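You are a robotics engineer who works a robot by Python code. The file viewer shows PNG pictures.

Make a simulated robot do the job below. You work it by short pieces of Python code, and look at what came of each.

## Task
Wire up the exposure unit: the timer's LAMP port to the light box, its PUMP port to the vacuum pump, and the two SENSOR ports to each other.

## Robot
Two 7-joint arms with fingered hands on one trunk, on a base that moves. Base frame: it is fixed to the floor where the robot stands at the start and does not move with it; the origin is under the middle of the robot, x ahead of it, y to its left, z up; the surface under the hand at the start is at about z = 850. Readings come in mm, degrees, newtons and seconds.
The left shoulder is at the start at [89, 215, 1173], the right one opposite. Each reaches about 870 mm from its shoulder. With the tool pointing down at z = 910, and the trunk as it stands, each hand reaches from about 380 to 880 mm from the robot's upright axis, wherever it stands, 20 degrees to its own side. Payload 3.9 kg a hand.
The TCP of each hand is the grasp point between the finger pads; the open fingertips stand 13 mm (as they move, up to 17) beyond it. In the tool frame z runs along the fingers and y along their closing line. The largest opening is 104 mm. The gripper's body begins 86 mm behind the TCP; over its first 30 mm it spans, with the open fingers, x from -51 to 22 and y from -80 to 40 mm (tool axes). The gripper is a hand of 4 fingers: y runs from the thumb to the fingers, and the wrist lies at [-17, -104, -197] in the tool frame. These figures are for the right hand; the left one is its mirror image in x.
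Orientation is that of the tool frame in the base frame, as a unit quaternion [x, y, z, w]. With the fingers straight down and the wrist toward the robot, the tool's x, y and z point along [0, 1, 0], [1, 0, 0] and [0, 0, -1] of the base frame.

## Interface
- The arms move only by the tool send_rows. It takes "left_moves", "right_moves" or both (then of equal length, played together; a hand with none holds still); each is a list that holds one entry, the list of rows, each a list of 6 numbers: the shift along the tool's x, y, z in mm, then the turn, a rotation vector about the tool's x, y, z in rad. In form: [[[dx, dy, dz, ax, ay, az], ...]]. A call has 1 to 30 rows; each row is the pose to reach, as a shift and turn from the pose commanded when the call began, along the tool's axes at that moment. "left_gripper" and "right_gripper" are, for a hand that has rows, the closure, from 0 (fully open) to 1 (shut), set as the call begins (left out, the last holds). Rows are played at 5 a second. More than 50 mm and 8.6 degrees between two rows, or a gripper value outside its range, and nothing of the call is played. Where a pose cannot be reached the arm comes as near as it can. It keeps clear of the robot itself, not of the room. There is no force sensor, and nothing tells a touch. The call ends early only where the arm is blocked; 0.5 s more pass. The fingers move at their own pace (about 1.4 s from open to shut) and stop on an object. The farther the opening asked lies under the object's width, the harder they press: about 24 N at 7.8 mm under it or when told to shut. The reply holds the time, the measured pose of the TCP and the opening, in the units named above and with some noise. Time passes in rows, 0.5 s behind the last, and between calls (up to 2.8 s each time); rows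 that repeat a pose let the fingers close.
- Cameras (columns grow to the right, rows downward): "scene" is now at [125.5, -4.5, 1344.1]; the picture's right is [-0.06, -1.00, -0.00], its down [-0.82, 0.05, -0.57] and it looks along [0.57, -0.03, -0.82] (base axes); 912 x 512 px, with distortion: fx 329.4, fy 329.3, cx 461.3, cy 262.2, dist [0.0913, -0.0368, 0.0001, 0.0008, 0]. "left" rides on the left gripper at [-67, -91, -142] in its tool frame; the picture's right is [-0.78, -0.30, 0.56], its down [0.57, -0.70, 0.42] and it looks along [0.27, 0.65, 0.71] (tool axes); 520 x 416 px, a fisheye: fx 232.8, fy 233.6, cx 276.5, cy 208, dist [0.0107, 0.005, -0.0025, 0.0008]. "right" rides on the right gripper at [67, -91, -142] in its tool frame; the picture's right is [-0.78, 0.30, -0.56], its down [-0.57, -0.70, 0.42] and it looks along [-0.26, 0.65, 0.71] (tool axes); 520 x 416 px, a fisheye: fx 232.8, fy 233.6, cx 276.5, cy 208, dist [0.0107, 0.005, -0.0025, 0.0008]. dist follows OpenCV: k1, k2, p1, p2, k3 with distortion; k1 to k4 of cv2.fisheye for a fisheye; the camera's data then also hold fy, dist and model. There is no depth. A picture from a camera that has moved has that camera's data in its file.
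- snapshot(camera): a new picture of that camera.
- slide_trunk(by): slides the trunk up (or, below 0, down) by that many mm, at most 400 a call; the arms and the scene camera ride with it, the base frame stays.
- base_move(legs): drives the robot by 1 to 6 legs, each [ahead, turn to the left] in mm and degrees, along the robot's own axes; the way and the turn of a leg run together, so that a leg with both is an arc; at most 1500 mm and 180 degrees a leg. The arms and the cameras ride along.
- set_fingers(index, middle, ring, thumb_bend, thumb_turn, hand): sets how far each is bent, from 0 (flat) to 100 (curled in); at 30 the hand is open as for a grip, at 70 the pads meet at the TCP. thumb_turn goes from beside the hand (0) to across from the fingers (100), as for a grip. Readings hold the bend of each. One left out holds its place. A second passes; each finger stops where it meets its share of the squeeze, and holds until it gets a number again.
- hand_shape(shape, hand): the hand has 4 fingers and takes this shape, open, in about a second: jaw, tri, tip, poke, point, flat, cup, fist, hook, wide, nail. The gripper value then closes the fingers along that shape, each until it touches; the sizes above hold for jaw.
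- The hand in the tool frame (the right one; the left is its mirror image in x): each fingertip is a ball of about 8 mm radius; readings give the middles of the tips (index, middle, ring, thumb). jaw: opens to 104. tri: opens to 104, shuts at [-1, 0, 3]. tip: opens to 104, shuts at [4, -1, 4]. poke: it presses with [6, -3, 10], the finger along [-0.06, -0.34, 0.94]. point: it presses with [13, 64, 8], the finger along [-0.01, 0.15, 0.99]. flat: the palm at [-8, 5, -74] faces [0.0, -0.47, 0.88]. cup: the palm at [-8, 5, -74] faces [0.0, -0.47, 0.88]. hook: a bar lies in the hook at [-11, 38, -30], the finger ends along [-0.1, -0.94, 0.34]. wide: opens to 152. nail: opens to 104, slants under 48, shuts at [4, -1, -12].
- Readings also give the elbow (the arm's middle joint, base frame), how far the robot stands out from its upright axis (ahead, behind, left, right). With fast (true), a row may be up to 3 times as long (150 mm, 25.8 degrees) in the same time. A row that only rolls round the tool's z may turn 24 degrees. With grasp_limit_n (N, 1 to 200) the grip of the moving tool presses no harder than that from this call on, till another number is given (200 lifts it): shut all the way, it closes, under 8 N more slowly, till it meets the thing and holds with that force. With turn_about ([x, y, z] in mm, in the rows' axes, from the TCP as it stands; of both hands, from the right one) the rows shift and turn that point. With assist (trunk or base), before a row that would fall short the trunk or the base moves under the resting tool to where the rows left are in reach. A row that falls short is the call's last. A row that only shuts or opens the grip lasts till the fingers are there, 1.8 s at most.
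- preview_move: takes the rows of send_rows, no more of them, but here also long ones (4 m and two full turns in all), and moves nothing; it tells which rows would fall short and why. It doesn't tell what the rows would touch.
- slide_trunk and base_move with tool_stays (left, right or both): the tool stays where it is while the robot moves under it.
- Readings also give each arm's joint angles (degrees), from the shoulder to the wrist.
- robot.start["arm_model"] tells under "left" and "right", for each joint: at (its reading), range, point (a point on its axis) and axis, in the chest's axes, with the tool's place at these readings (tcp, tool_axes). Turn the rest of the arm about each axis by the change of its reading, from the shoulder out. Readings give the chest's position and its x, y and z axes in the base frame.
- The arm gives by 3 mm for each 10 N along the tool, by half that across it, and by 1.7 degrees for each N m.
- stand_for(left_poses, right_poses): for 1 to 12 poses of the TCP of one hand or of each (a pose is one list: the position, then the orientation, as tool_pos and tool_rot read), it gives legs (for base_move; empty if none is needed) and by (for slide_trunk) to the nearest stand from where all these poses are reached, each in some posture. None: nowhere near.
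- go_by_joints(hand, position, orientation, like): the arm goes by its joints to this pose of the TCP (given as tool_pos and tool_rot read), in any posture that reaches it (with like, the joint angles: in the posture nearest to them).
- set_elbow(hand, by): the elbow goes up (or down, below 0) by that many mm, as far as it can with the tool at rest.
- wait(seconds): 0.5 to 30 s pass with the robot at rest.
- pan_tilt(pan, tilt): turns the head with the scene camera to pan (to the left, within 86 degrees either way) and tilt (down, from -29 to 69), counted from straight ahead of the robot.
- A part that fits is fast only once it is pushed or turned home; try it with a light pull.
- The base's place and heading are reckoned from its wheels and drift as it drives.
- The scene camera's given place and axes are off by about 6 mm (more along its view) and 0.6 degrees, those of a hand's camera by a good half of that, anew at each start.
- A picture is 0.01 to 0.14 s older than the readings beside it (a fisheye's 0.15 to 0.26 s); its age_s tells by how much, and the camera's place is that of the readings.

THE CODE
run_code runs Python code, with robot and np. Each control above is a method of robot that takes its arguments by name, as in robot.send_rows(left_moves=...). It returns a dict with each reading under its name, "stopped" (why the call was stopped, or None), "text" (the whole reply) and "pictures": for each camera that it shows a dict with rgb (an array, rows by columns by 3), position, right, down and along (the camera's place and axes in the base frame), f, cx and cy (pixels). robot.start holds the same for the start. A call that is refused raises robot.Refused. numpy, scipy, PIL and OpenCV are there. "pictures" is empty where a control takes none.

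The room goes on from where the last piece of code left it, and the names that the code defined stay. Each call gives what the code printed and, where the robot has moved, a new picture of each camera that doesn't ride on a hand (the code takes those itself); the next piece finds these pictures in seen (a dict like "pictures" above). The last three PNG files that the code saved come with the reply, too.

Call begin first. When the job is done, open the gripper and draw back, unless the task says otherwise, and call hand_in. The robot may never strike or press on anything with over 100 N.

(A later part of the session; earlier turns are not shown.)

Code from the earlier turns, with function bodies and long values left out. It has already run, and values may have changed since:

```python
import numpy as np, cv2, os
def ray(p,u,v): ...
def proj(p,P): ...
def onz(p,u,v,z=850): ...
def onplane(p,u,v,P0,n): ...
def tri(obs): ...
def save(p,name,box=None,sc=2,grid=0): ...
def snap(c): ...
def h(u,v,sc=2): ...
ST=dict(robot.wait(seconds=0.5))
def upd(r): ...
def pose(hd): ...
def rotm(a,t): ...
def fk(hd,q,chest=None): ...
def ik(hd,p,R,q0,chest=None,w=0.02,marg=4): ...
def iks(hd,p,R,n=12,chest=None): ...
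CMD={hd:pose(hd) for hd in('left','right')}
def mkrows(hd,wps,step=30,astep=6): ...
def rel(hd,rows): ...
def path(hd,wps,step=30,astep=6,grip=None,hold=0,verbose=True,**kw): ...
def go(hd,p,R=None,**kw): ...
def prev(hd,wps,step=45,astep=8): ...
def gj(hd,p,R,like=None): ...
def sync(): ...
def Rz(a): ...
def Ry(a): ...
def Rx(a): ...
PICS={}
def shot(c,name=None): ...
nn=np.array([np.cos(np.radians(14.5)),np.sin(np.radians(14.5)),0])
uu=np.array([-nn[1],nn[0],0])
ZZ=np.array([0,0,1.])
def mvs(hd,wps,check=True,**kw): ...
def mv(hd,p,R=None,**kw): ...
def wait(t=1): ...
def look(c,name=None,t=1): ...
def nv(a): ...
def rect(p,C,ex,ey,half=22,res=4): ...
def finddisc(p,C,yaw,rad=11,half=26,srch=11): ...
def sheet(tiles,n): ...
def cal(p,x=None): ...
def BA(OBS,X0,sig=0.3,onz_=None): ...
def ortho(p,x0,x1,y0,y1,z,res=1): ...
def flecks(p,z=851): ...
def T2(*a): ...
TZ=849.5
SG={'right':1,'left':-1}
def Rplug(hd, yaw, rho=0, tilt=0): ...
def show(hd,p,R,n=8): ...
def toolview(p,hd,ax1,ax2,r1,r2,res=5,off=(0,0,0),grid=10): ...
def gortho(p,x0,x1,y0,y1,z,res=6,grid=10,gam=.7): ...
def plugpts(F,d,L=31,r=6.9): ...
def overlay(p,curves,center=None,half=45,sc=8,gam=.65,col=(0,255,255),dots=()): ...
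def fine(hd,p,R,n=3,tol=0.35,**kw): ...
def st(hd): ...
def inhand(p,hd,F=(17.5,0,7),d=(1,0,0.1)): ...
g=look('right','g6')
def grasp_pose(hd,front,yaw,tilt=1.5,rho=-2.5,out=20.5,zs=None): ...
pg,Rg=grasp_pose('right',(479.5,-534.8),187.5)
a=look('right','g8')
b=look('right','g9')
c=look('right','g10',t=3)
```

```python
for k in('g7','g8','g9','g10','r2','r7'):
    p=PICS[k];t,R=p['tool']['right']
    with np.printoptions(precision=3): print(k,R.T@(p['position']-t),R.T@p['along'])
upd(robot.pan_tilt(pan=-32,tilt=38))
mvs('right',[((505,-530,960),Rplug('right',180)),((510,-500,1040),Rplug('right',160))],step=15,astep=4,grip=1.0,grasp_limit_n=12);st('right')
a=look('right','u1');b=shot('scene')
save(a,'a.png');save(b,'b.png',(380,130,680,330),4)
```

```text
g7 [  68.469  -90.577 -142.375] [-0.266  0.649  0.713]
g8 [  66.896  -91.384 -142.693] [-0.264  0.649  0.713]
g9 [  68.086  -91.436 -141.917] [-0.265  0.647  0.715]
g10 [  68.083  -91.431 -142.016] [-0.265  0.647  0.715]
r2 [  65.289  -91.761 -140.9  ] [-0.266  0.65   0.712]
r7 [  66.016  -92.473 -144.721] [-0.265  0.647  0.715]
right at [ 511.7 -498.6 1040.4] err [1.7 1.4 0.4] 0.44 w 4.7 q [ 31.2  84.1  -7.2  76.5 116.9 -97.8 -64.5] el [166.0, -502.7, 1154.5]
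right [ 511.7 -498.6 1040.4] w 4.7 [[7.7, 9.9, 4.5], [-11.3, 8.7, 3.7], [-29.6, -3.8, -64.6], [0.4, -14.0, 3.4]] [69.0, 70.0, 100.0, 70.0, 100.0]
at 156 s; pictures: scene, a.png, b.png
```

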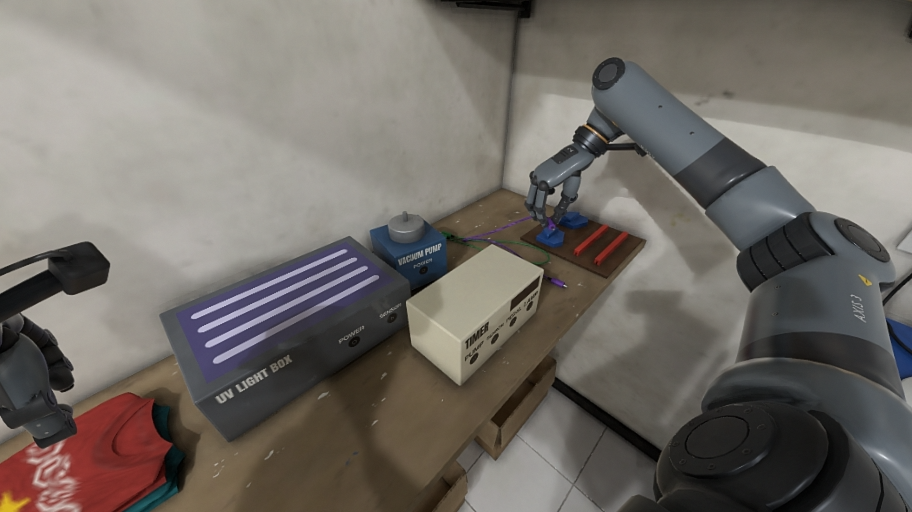

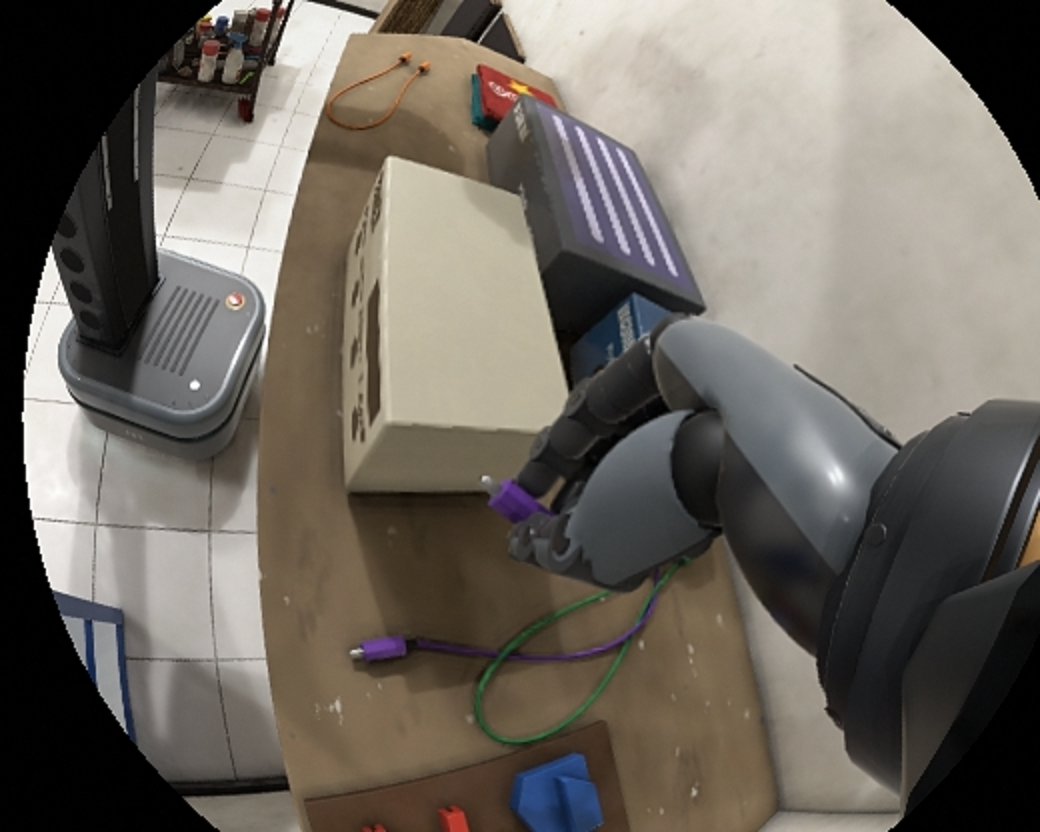

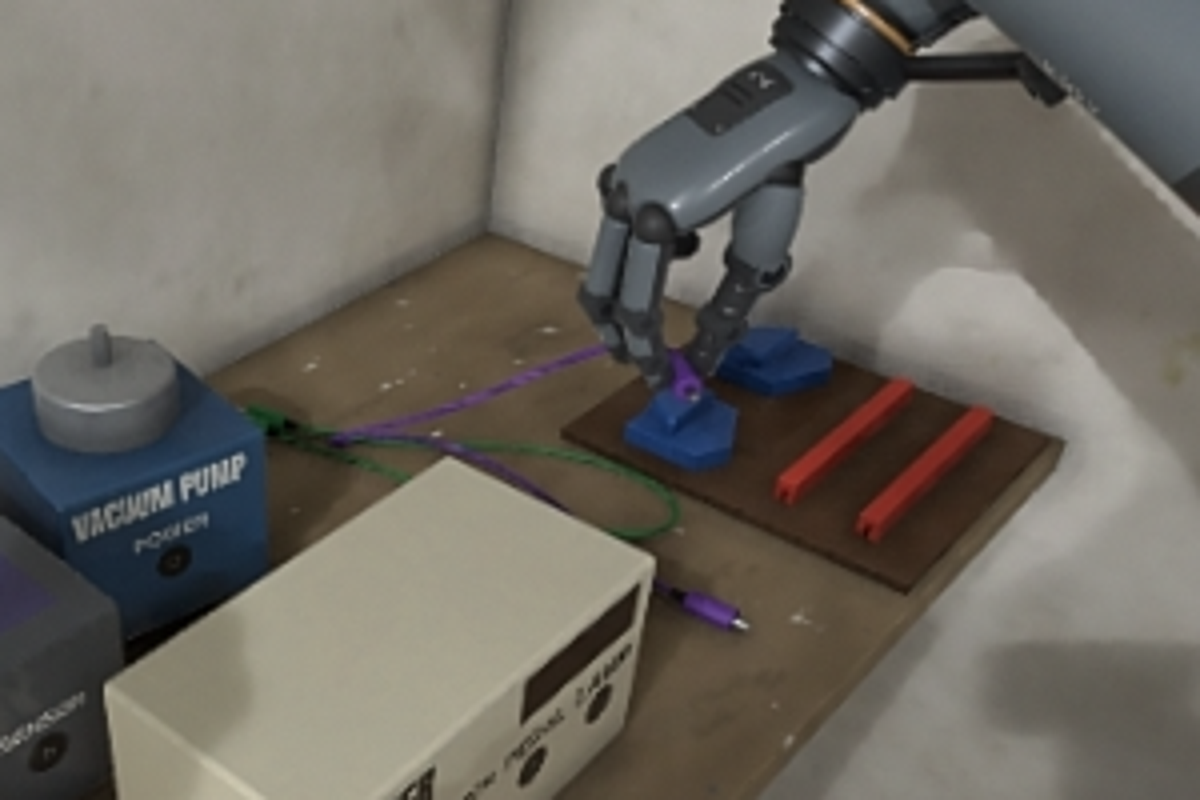

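```python
mvs('right',[((540,-460,1090),Rplug('right',135,0,10)),((560,-420,1170),Rplug('right',115,0,15))],step=12,astep=4);st('right')
b=look('scene');save(b,'a.png',(380,100,680,330),4)
a=shot('right','u2');save(a,'b.png')
```

```text
right at [ 560.2 -420.9 1169.2] err [ 0.2 -0.9 -0.8] 0.31 w 4.8 q [ 36.7  99.2 -10.2 107.   94.4 -73.3  -2.6] el [131.0, -500.1, 1221.4]
right [ 560.2 -420.9 1169.2] w 4.8 [[7.7, 9.9, 4.5], [-11.8, 8.9, 4.7], [-29.6, -3.8, -64.6], [-1.5, -13.7, 3.9]] [69.0, 69.0, 100.0, 69.0, 100.0]
at 161 s; pictures: scene, a.png, b.png
```

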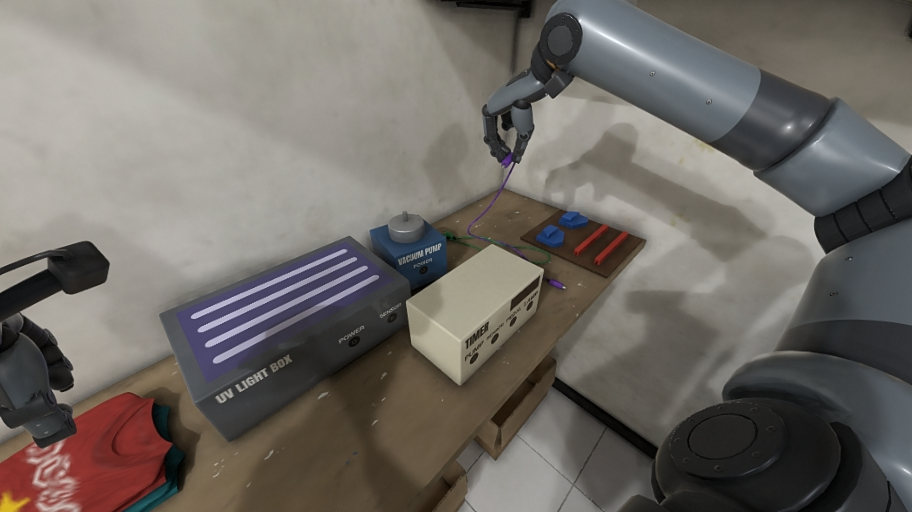

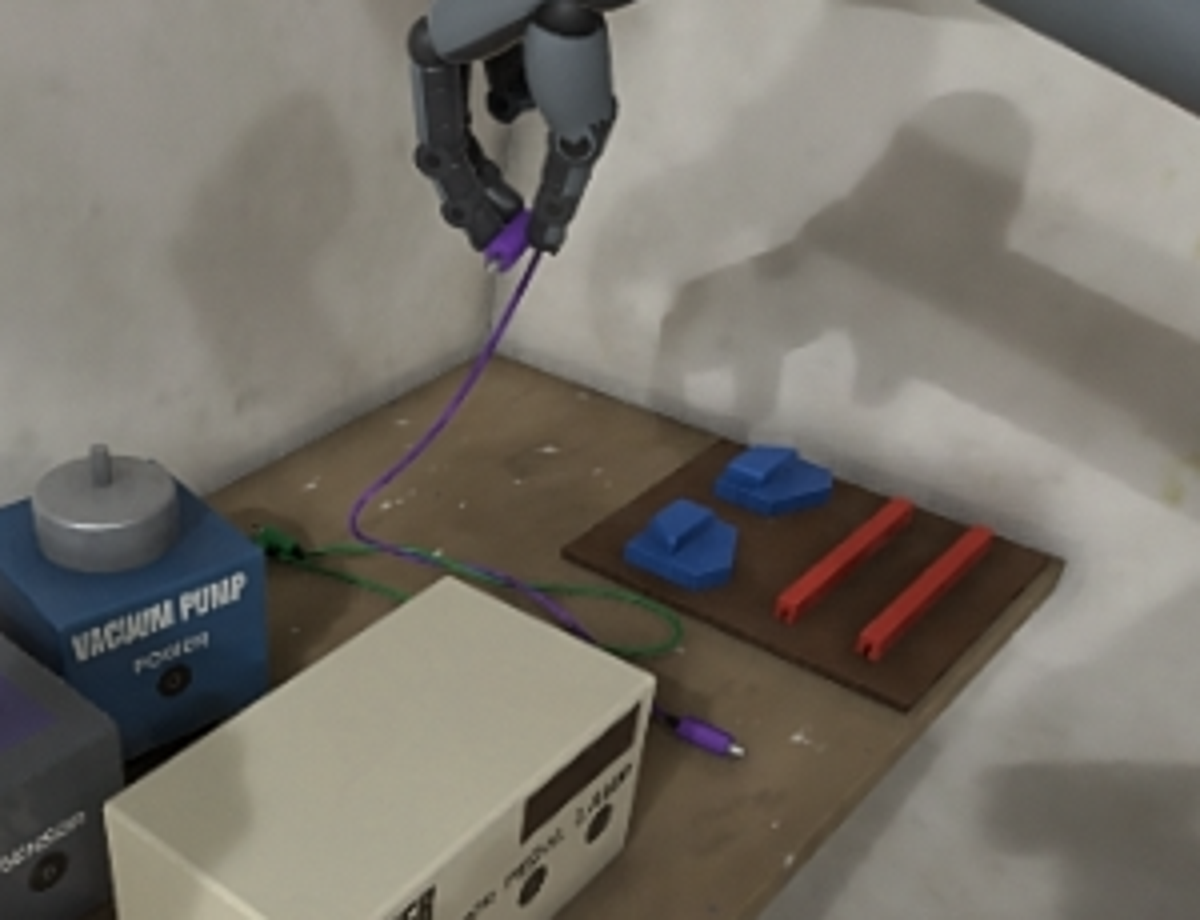

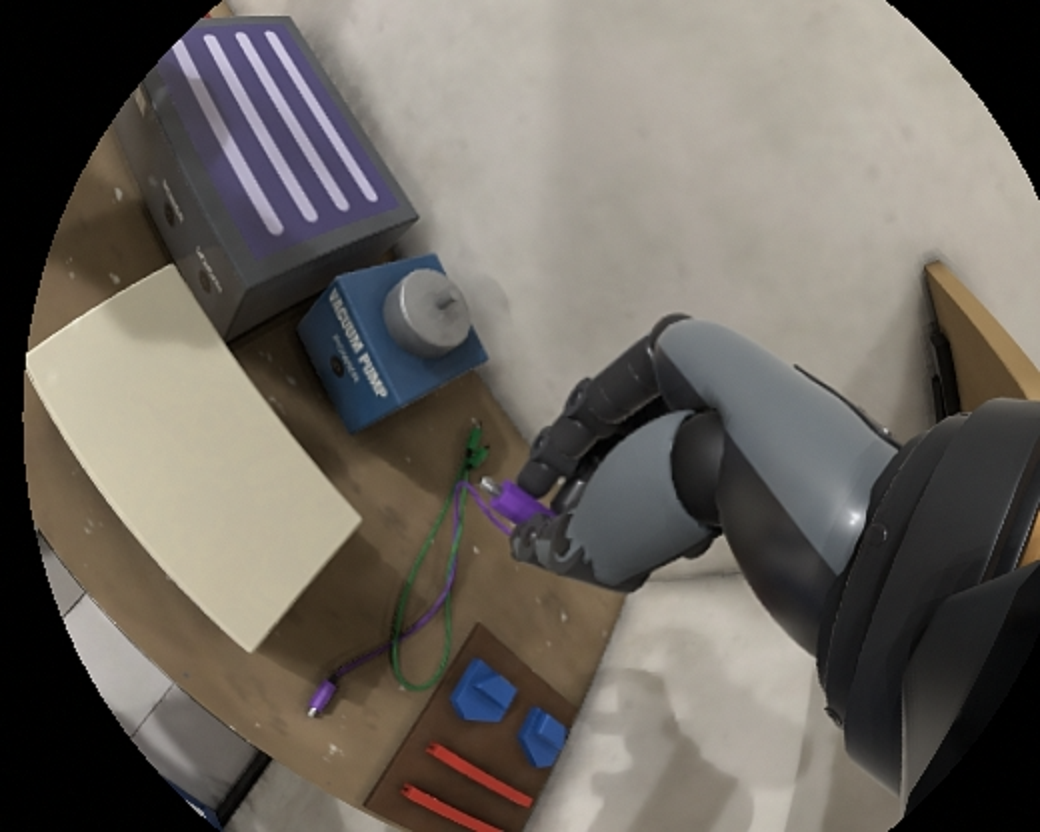

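```python
mvs('right',[((610,-375,1230),Rplug('right',95,0,25))],step=12,astep=4);st('right')
upd(robot.slide_trunk(by=100));sync();st('right')
b=look('scene');save(b,'a.png',(380,130,680,360),4)
a=shot('right','u3');save(a,'b.png')
```

```text
right at [ 610.5 -376.1 1228.9] err [ 0.5 -1.1 -1.1] 0.44 w 4.0 q [ 71.2  76.3 -33.9 100.5  62.2 -97.8  17.3] el [253.5, -458.6, 1208.5]
right [ 610.5 -376.1 1228.9] w 4.0 [[7.7, 9.9, 4.5], [-11.8, 8.8, 3.3], [-29.6, -3.8, -64.6], [-0.7, -12.9, 3.4]] [69.0, 70.0, 100.0, 69.0, 100.0]
right [ 610.1 -376.3 1328.3] w 4.4 [[7.7, 9.9, 4.5], [-11.8, 8.8, 3.3], [-29.6, -3.8, -64.6], [-0.1, -13.2, 2.5]] [69.0, 70.0, 100.0, 69.0, 100.0]
at 166 s; pictures: scene, a.png, b.png
```

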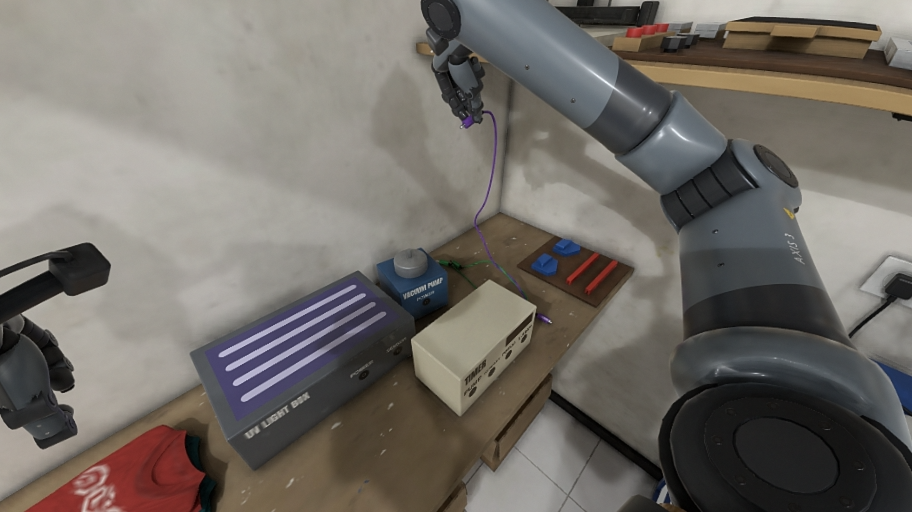

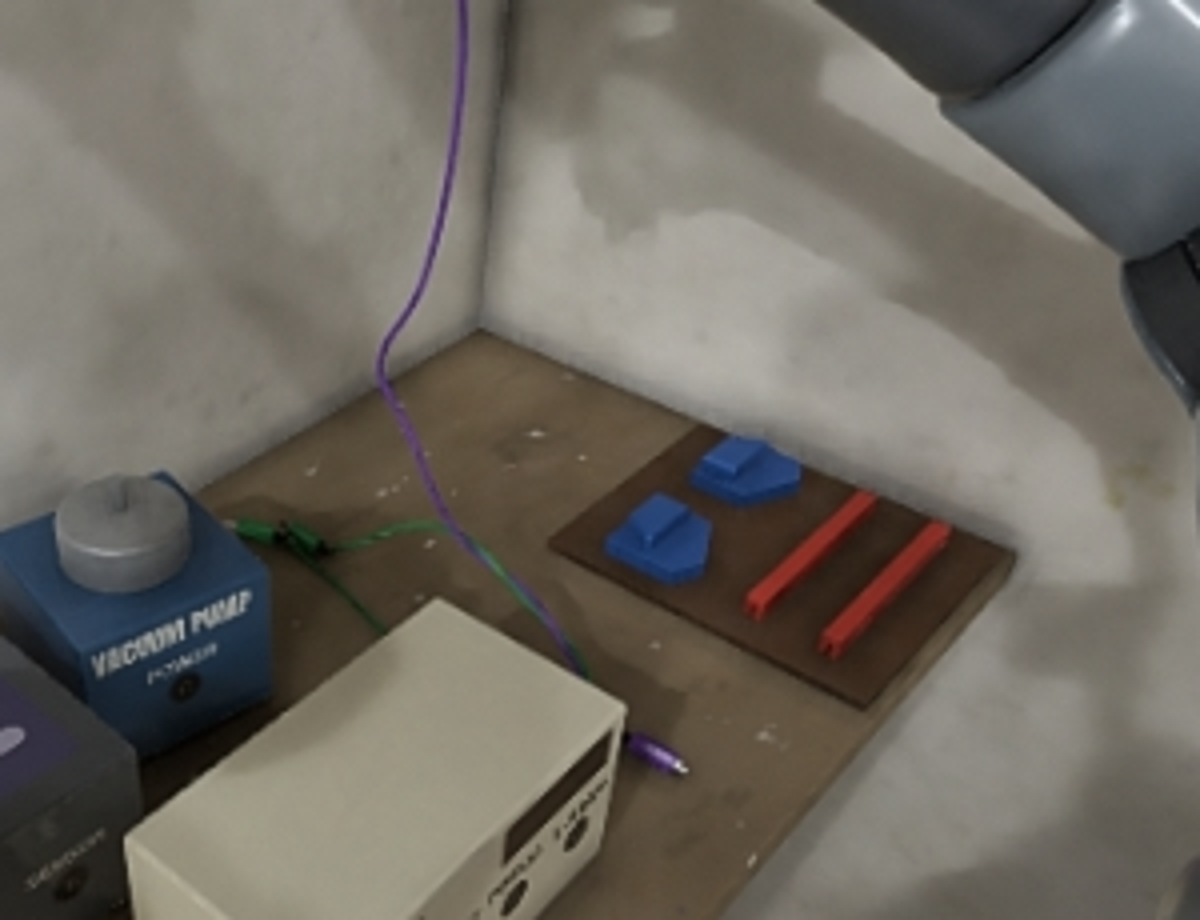

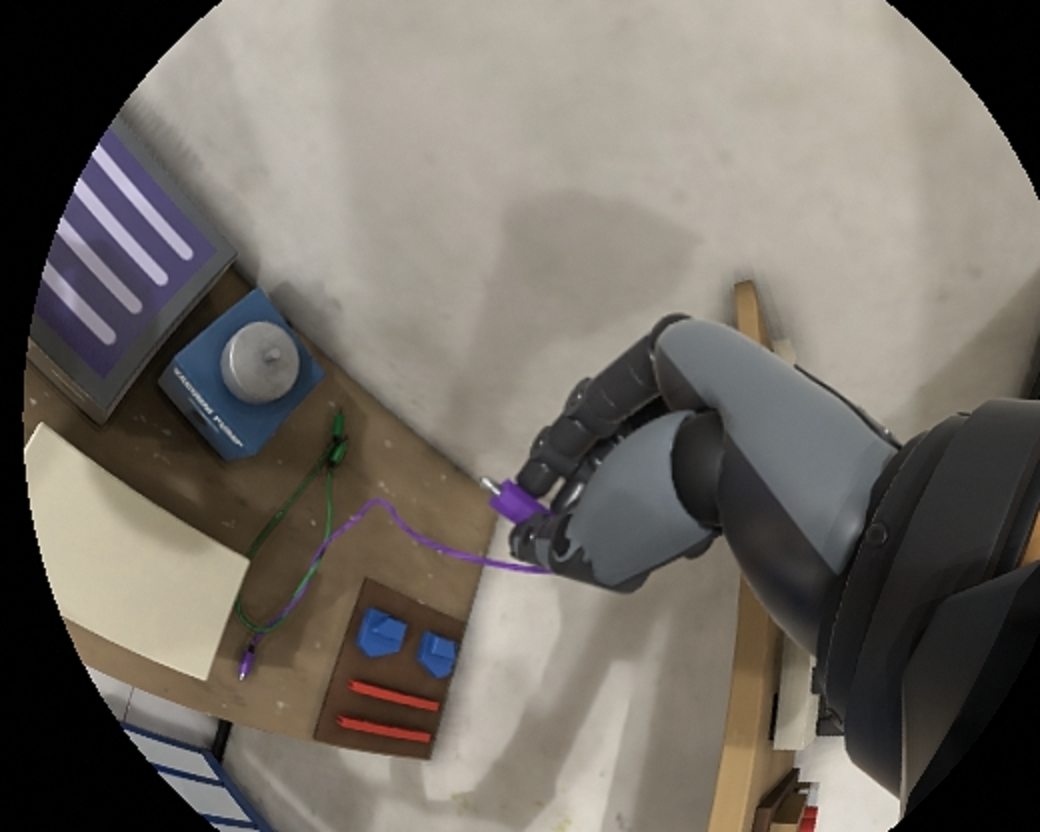

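```python
qb=cal(b)
for uv in[(418,43),(690,64),(900,89)]:
    X=onplane(qb,*uv,np.array([919.7,-430,1387]),uu);print(X)
print(tri([(qb,418,43),(cal(PICS['u3']),*h(737,281)),(cal(PICS['u2']),*h(926,265))]))
print(ST['right_elbow'],(np.array(ST['right_elbow'])-[919.7,-430,1387])@uu)
upd(robot.slide_trunk(by=90));sync();st('right')
b=look('scene');save(b,'a.png',(380,130,680,380),4)
a=shot('right','u4');save(a,'b.png')
```

```text
[ 903.5 -434.2 1397.1]
[ 393.5 -566.1 1403.2]
[ 206.2 -614.5 1401.4]
(array([ 910. , -432.8, 1388.8]), [8.8, 4.8, 4.0])
[249.6, -459.2, 1307.6] 139.50972961784046
right [ 610.1 -374.7 1419.2] w 4.4 [[8.4, 11.0, 3.9], [-10.8, 7.8, 3.0], [-29.6, -3.8, -64.6], [-0.1, -13.2, 2.5]] [68.0, 70.0, 100.0, 68.0, 100.0]
at 168 s; pictures: scene, a.png, b.png
```

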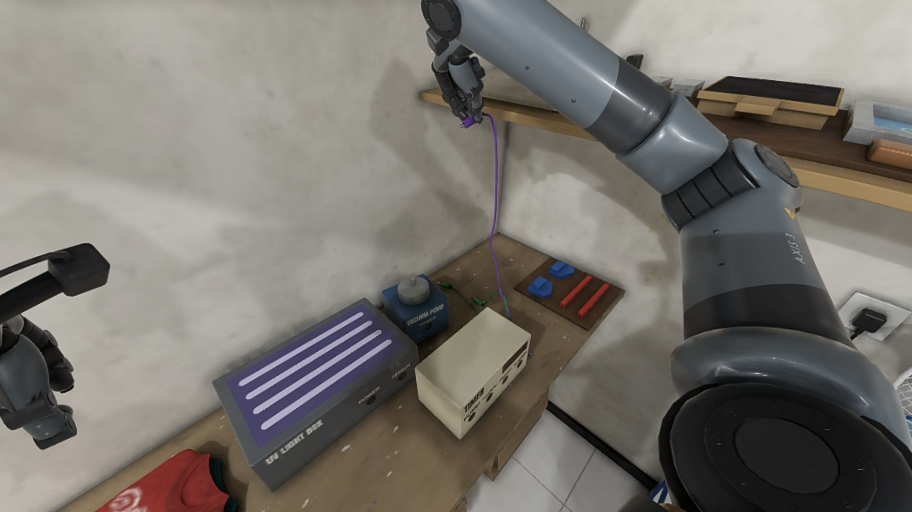

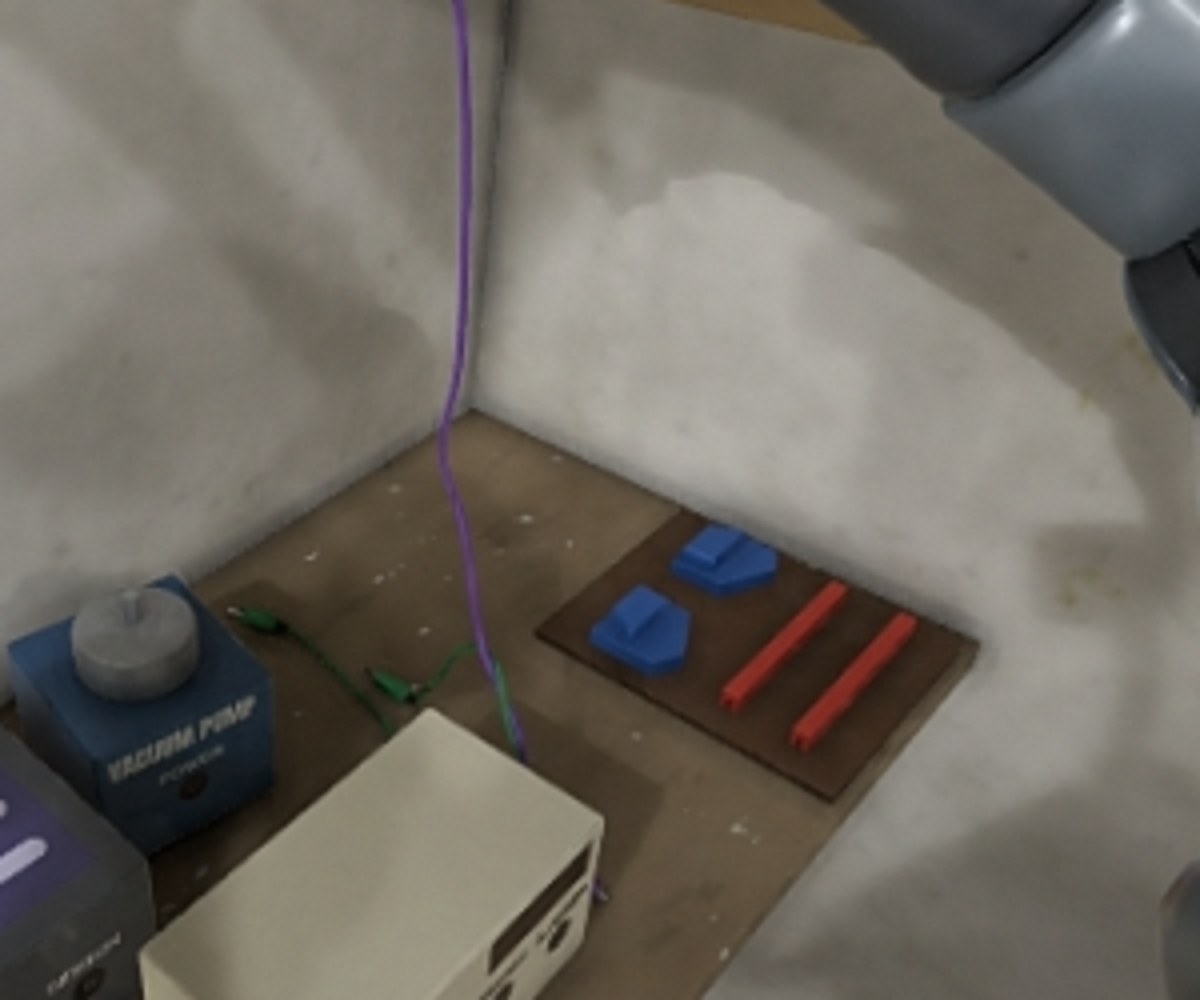

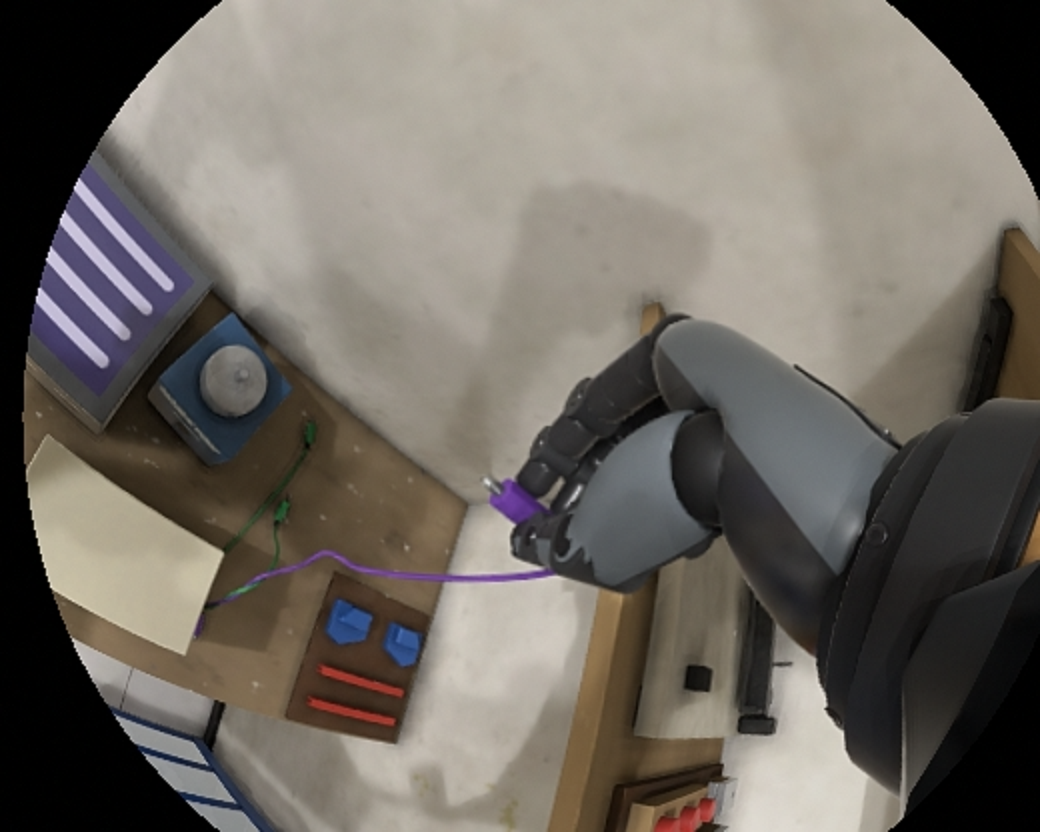

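```python
upd(robot.slide_trunk(by=70));sync();st('right')
b=look('scene');save(b,'a.png',(400,220,600,400),5)
upd(robot.slide_trunk(by=65));sync();st('right')
b=look('scene');save(b,'b.png',(400,220,600,400),5)
a=shot('right','u5');save(a,'c.png',(30,170,260,370),5)
```

```text
right [ 610.1 -375.8 1489. ] w 4.3 [[8.4, 11.0, 3.9], [-10.8, 7.8, 3.0], [-29.6, -3.8, -64.6], [0.1, -12.8, 2.6]] [68.0, 70.0, 100.0, 68.0, 100.0]
right [ 610.1 -375.7 1554.8] w 4.4 [[8.5, 10.7, 3.5], [-10.8, 7.8, 3.0], [-29.6, -3.8, -64.6], [0.1, -12.8, 2.6]] [68.0, 70.0, 100.0, 68.0, 100.0]
at 174 s; pictures: scene, a.png, b.png, c.png
```

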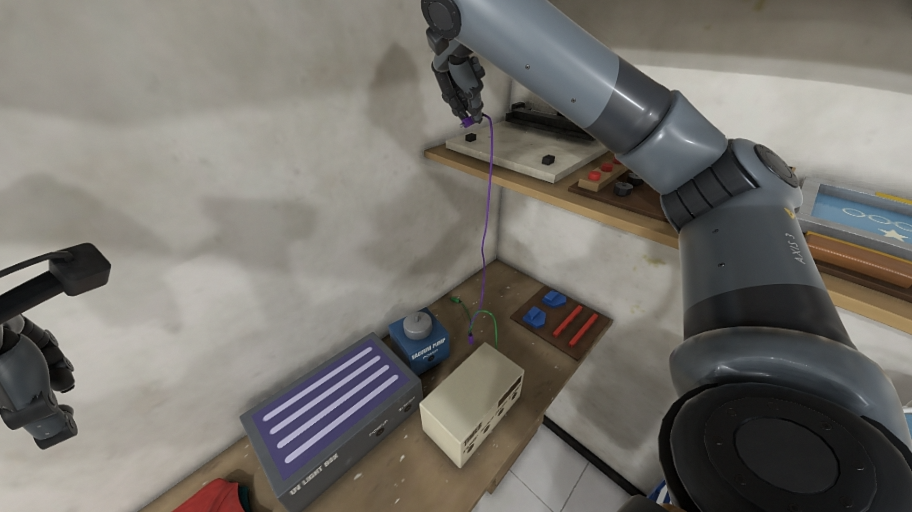

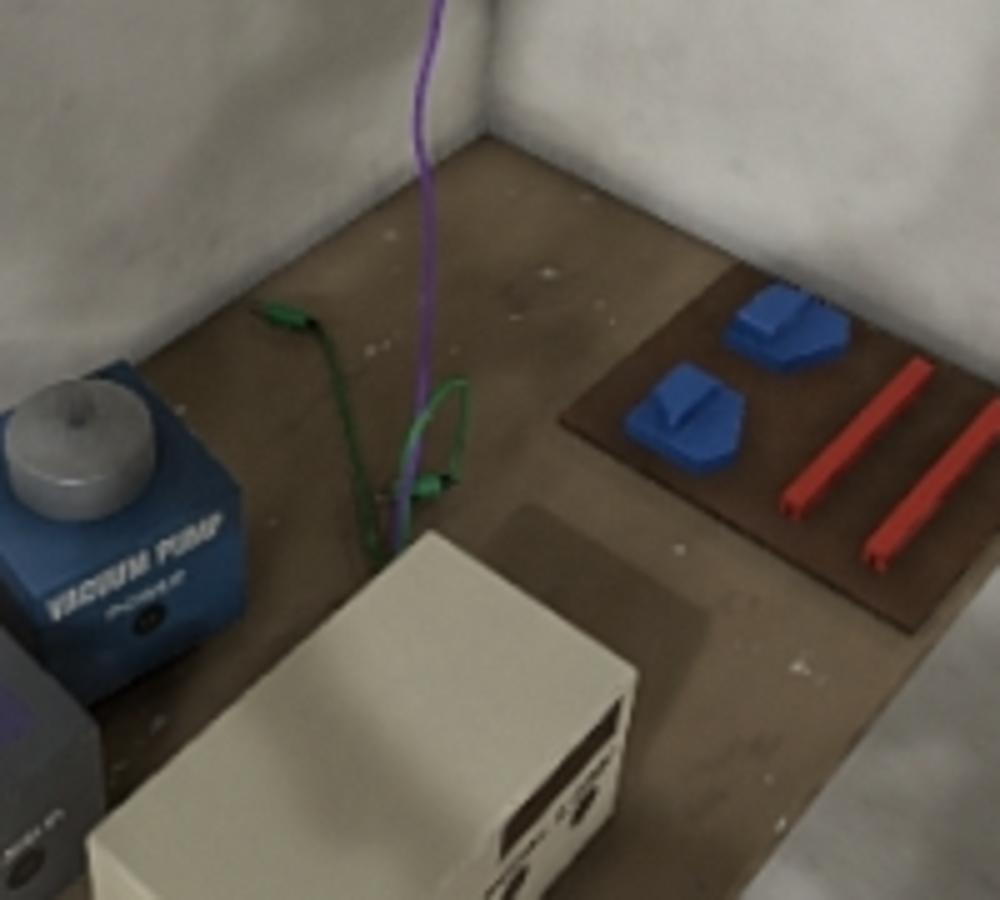

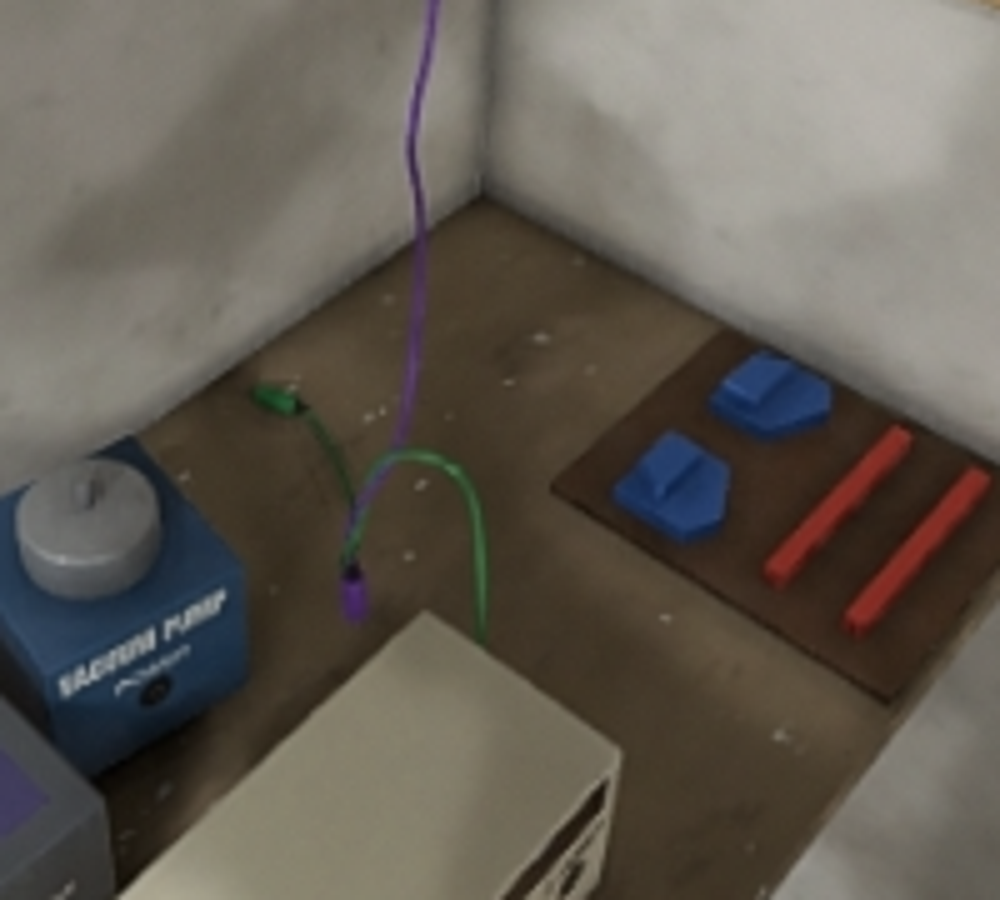

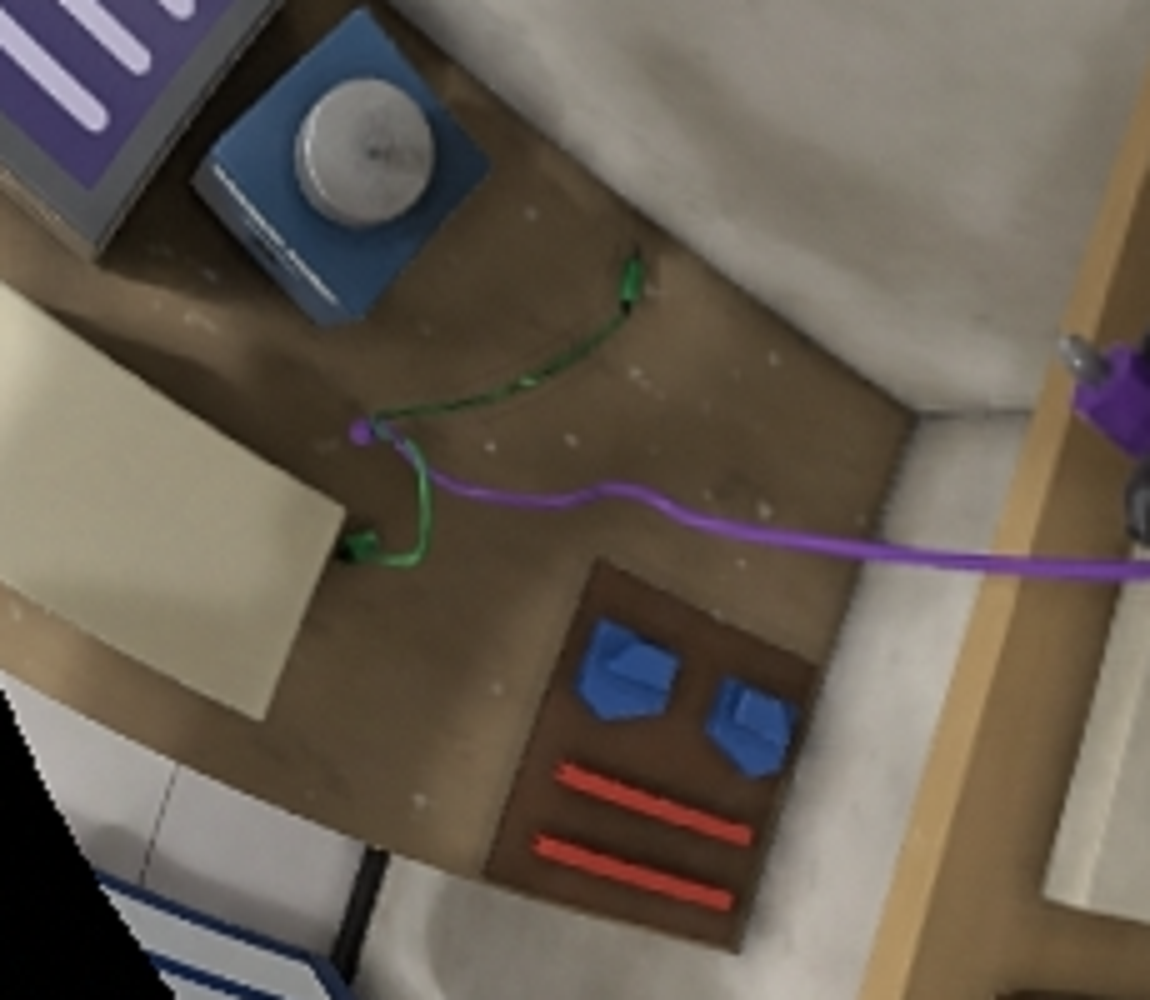

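```python
qa=cal(PICS['u5']);qb=cal(b)
print('P2',tri([(qa,30+360/5,170+432/5),(qb,400+353/5,220+600/5)]))
print('apex',tri([(qa,30+420/5,170+455/5),(qb,400+400/5,220+455/5)]))
print('G1',onz(qa,30+632/5,170+282/5,856),onz(qb,400+275/5,220+398/5,856))
print(fk('right',ST['right_joint angles'])[2])
save(PICS['u5'],'a.png')
upd(robot.pan_tilt(pan=-45,tilt=0));c=look('scene');save(c,'b.png',sc=1.4)
upd(robot.pan_tilt(pan=-32,tilt=45))
```

```text
P2 (array([ 622.6, -398.7,  944.1]), [0.7, 0.7])
apex (array([ 614.9, -413.1, 1059.8]), [5.8, 5.8])
G1 [ 863.4 -495.1  856. ] [ 862.5 -493.6  856. ]
[[  70.1 -152.5 1476.3]
 [  89.6 -217.9 1489.7]
 [ 131.7 -293.3 1498.1]
 [ 251.4 -455.3 1533.4]
 [ 337.2 -411.1 1592.2]
 [ 499.9 -315.6 1740.3]
 [ 534.5 -331.1 1700.5]]
at 178 s; pictures: scene, a.png, b.png
```

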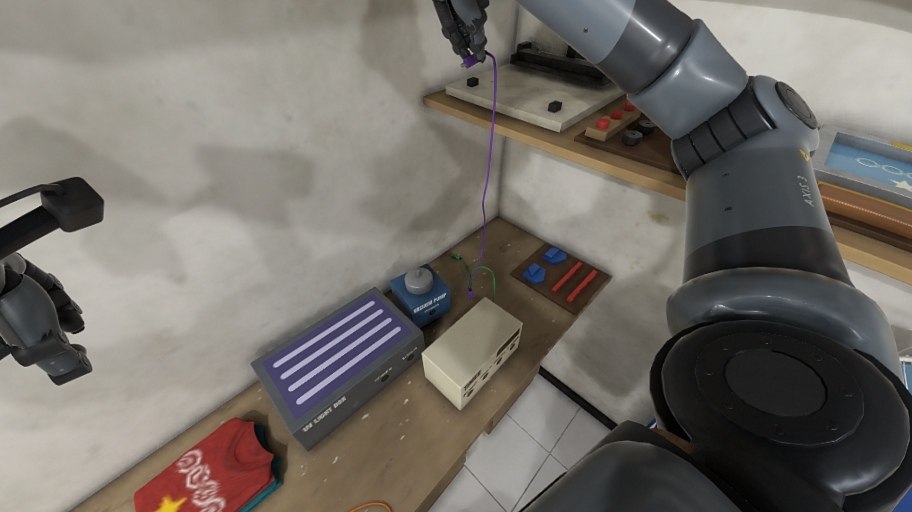

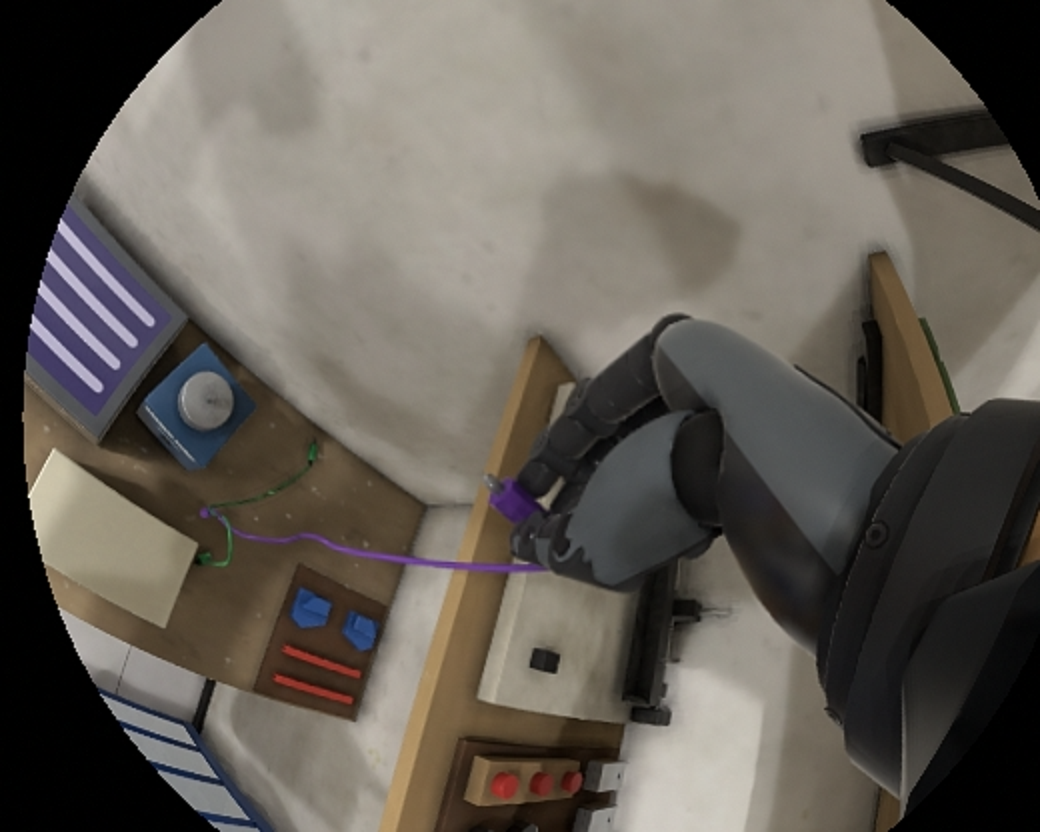

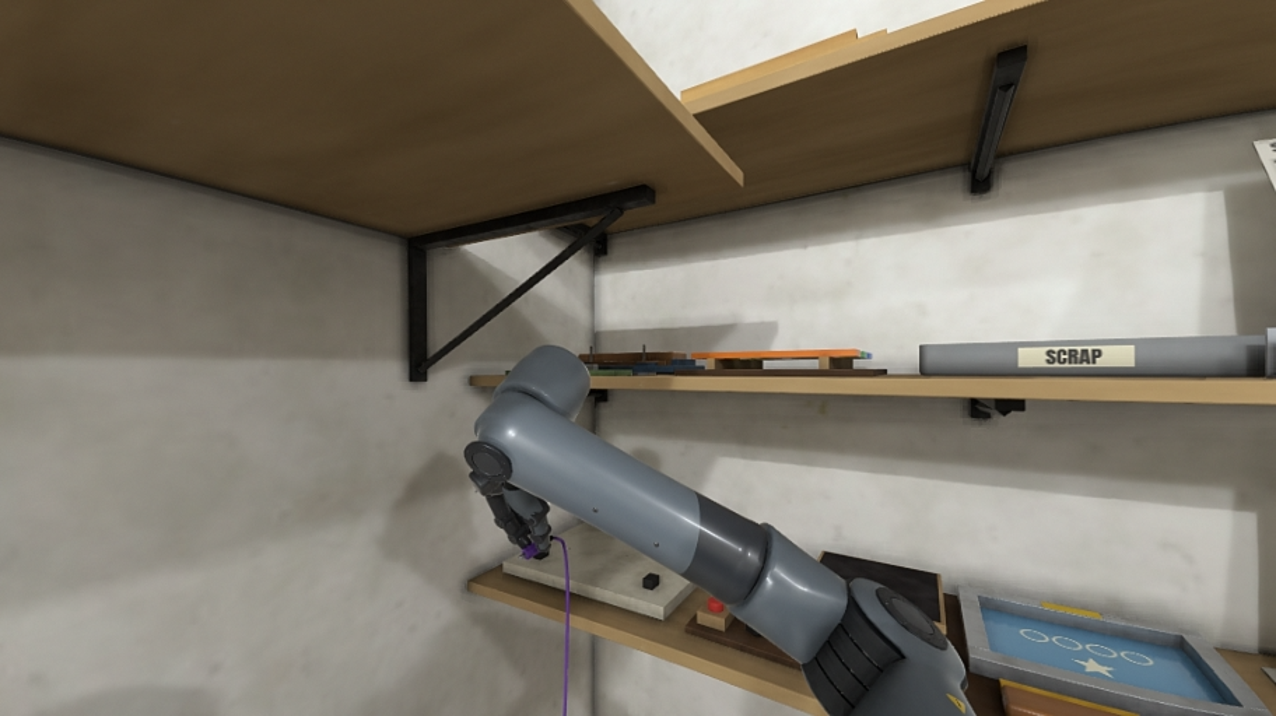

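```python
qc=cal(c);WB=np.array([976,-752,850.])
b1=onplane(qc,418/1.4,380/1.4,WB,nn);b2=onplane(qc,410/1.4,238/1.4,WB,nn);print(b1,b2,onplane(qa,*h(868,165),WB,nn))
print('end',onplane(qc,655/1.4,203/1.4,b1,uu),'diag top',onplane(qc,620/1.4,210/1.4,b1,uu))
print('shelf edge',onz(qc,743/1.4,185/1.4,b2[2]),onz(qc,570/1.4,0,b2[2]))
print('shelf2',onplane(qc,470/1.4,378/1.4,WB,nn),'shelf1',onplane(qc,470/1.4,585/1.4,WB,nn))
def Rplug(hd,yaw,rho=0,tilt=0):
    # index side toward the pin direction (yaw); rho rolls the wrist over the plug; tilt>0 leans the hand back (index side up)
    n=nv(yaw);sg=SG[hd];x=sg*n;z=-ZZ;R=np.stack([x,np.cross(z,x),z],1)
    return rotm(n,np.radians(sg*rho))@R@Ry(sg*tilt)
for hd in('right','left'): print(Rplug(hd,0,0,10)@np.array([0,0,-100]))
def simpath(hd,wps):
    CMD[hd]=pose(hd);q=np.array(ST[hd+'_joint angles']);rows=mkrows(hd,wps,40,10)
    for i,(p,R) in enumerate(rows):
        q,e=ik(hd,p,R,q)
        if i%3==0 or i==len(rows)-1: pts=fk(hd,q)[2];print(np.round(p),round(e,1),np.round(q),'el',np.round(pts[3]),'wr',np.round(pts[5]))
w=[((600,-370,1560),Rplug('right',80,0,20)),((590,-370,1600),Rplug('right',50,0,60)),((590,-370,1680),Rplug('right',40,0,75))]
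simpath('right',w);CMD['right']=pose('right');prev('right',w)
```

```text
[ 867.7 -333.4 1744.3] [ 865.2 -323.7 1957.6] [ 871.5 -348.  1741.4]
end [ 467.1 -437.  1942.1] diag top [ 511.4 -425.5 1942.5]
shelf edge [ 394.8 -498.2 1957.6] [ 324.6 -219.3 1957.6]
shelf2 [ 891.3 -424.4 1745.2] shelf1 [ 892.2 -427.9 1395.1]
[-17.4   0.   98.5]
[-17.4   0.   98.5]
[ 608. -375. 1556.] 0.0 [ 84.  86. -51. 100.  77. -88.  25.] el [ 218. -465. 1576.] wr [ 499. -341. 1748.]
[ 602. -371. 1559.] 0.0 [ 92.  95. -62.  97.  98. -75.  37.] el [ 177. -476. 1594.] wr [ 489. -412. 1747.]
[ 596. -370. 1576.] 0.0 [ 45. 100. -13. 102. 100. -65.  59.] el [ 137. -497. 1555.] wr [ 445. -448. 1720.]
[ 590. -370. 1600.] 0.0 [ 83. 120. -65. 119.  96. -35.  94.] el [  57. -487. 1595.] wr [ 395. -440. 1684.]
[ 590. -370. 1680.] 0.0 [ 90. 120. -69. 122.  73. -33. 126.] el [  52. -488. 1591.] wr [ 374. -415. 1715.]
every row is in reach
right fingertips at the last pose, as now bent (base frame): [[601.0, -373.0, 1687.0], [595.0, -376.0, 1669.0], [533.0, -412.0, 1668.0], [584.0, -358.0, 1679.0]]
at 178 s; pictures: scene
```

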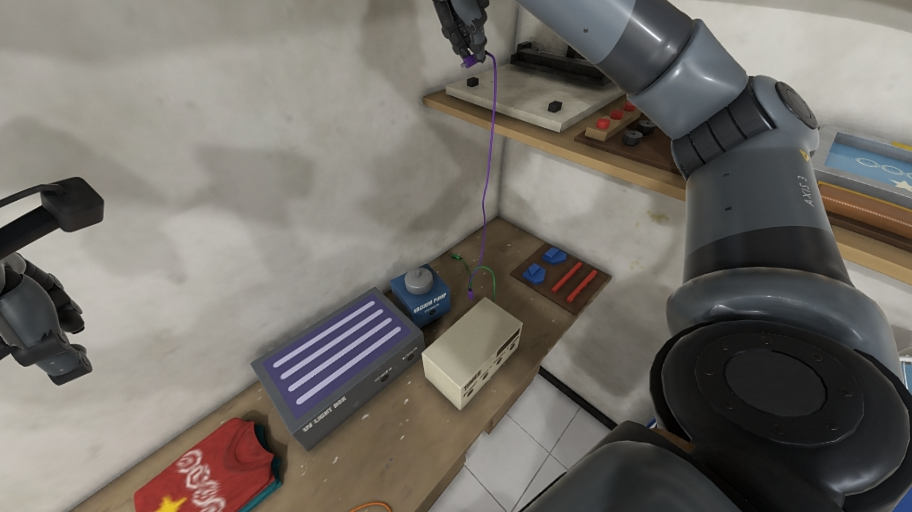

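```python
w=[((595,-365,1555),Rplug('right',60,0,-10)),((590,-360,1560),Rplug('right',45,0,30)),((590,-360,1610),Rplug('right',50,0,65))]
simpath('right',w)
mvs('right',w,step=12,astep=4);st('right')
b=look('scene',t=2);save(b,'a.png',(380,170,600,370),5)
a=shot('right','u6');save(a,'b.png')
```

```text
[ 606. -373. 1555.] 0.0 [107.  88. -81. 102.  77. -85.  33.] el [ 206. -454. 1618.] wr [ 503. -311. 1743.]
[ 595. -365. 1555.] 0.0 [115.  85. -90. 100.  81. -93.  60.] el [ 213. -441. 1636.] wr [ 513. -298. 1751.]
[ 592. -362. 1558.] 0.0 [101.  96. -73. 108.  82. -83.  78.] el [ 170. -474. 1605.] wr [ 467. -343. 1742.]
[ 590. -360. 1572.] 0.0 [ 42. 105. -14. 114.  85. -66.  93.] el [ 117. -494. 1573.] wr [ 421. -387. 1716.]
[ 590. -360. 1610.] 0.0 [ 83. 121. -66. 121.  93. -30. 100.] el [  52. -486. 1595.] wr [ 391. -435. 1678.]
right at [ 588.9 -358.9 1610.5] err [-1.1  1.1  0.5] 0.33 w 0.3 q [ 13.7  80.6  23.  117.5  73.9 -60.   96. ] el [129.4, -505.4, 1454.3]
right [ 588.9 -358.9 1610.5] w 0.3 [[7.5, 6.8, 4.3], [-11.7, 2.4, 2.4], [-29.6, -3.8, -64.6], [-0.3, -2.0, 1.6]] [70.0, 72.0, 100.0, 70.0, 100.0]
at 186 s; pictures: scene, a.png, b.png
```

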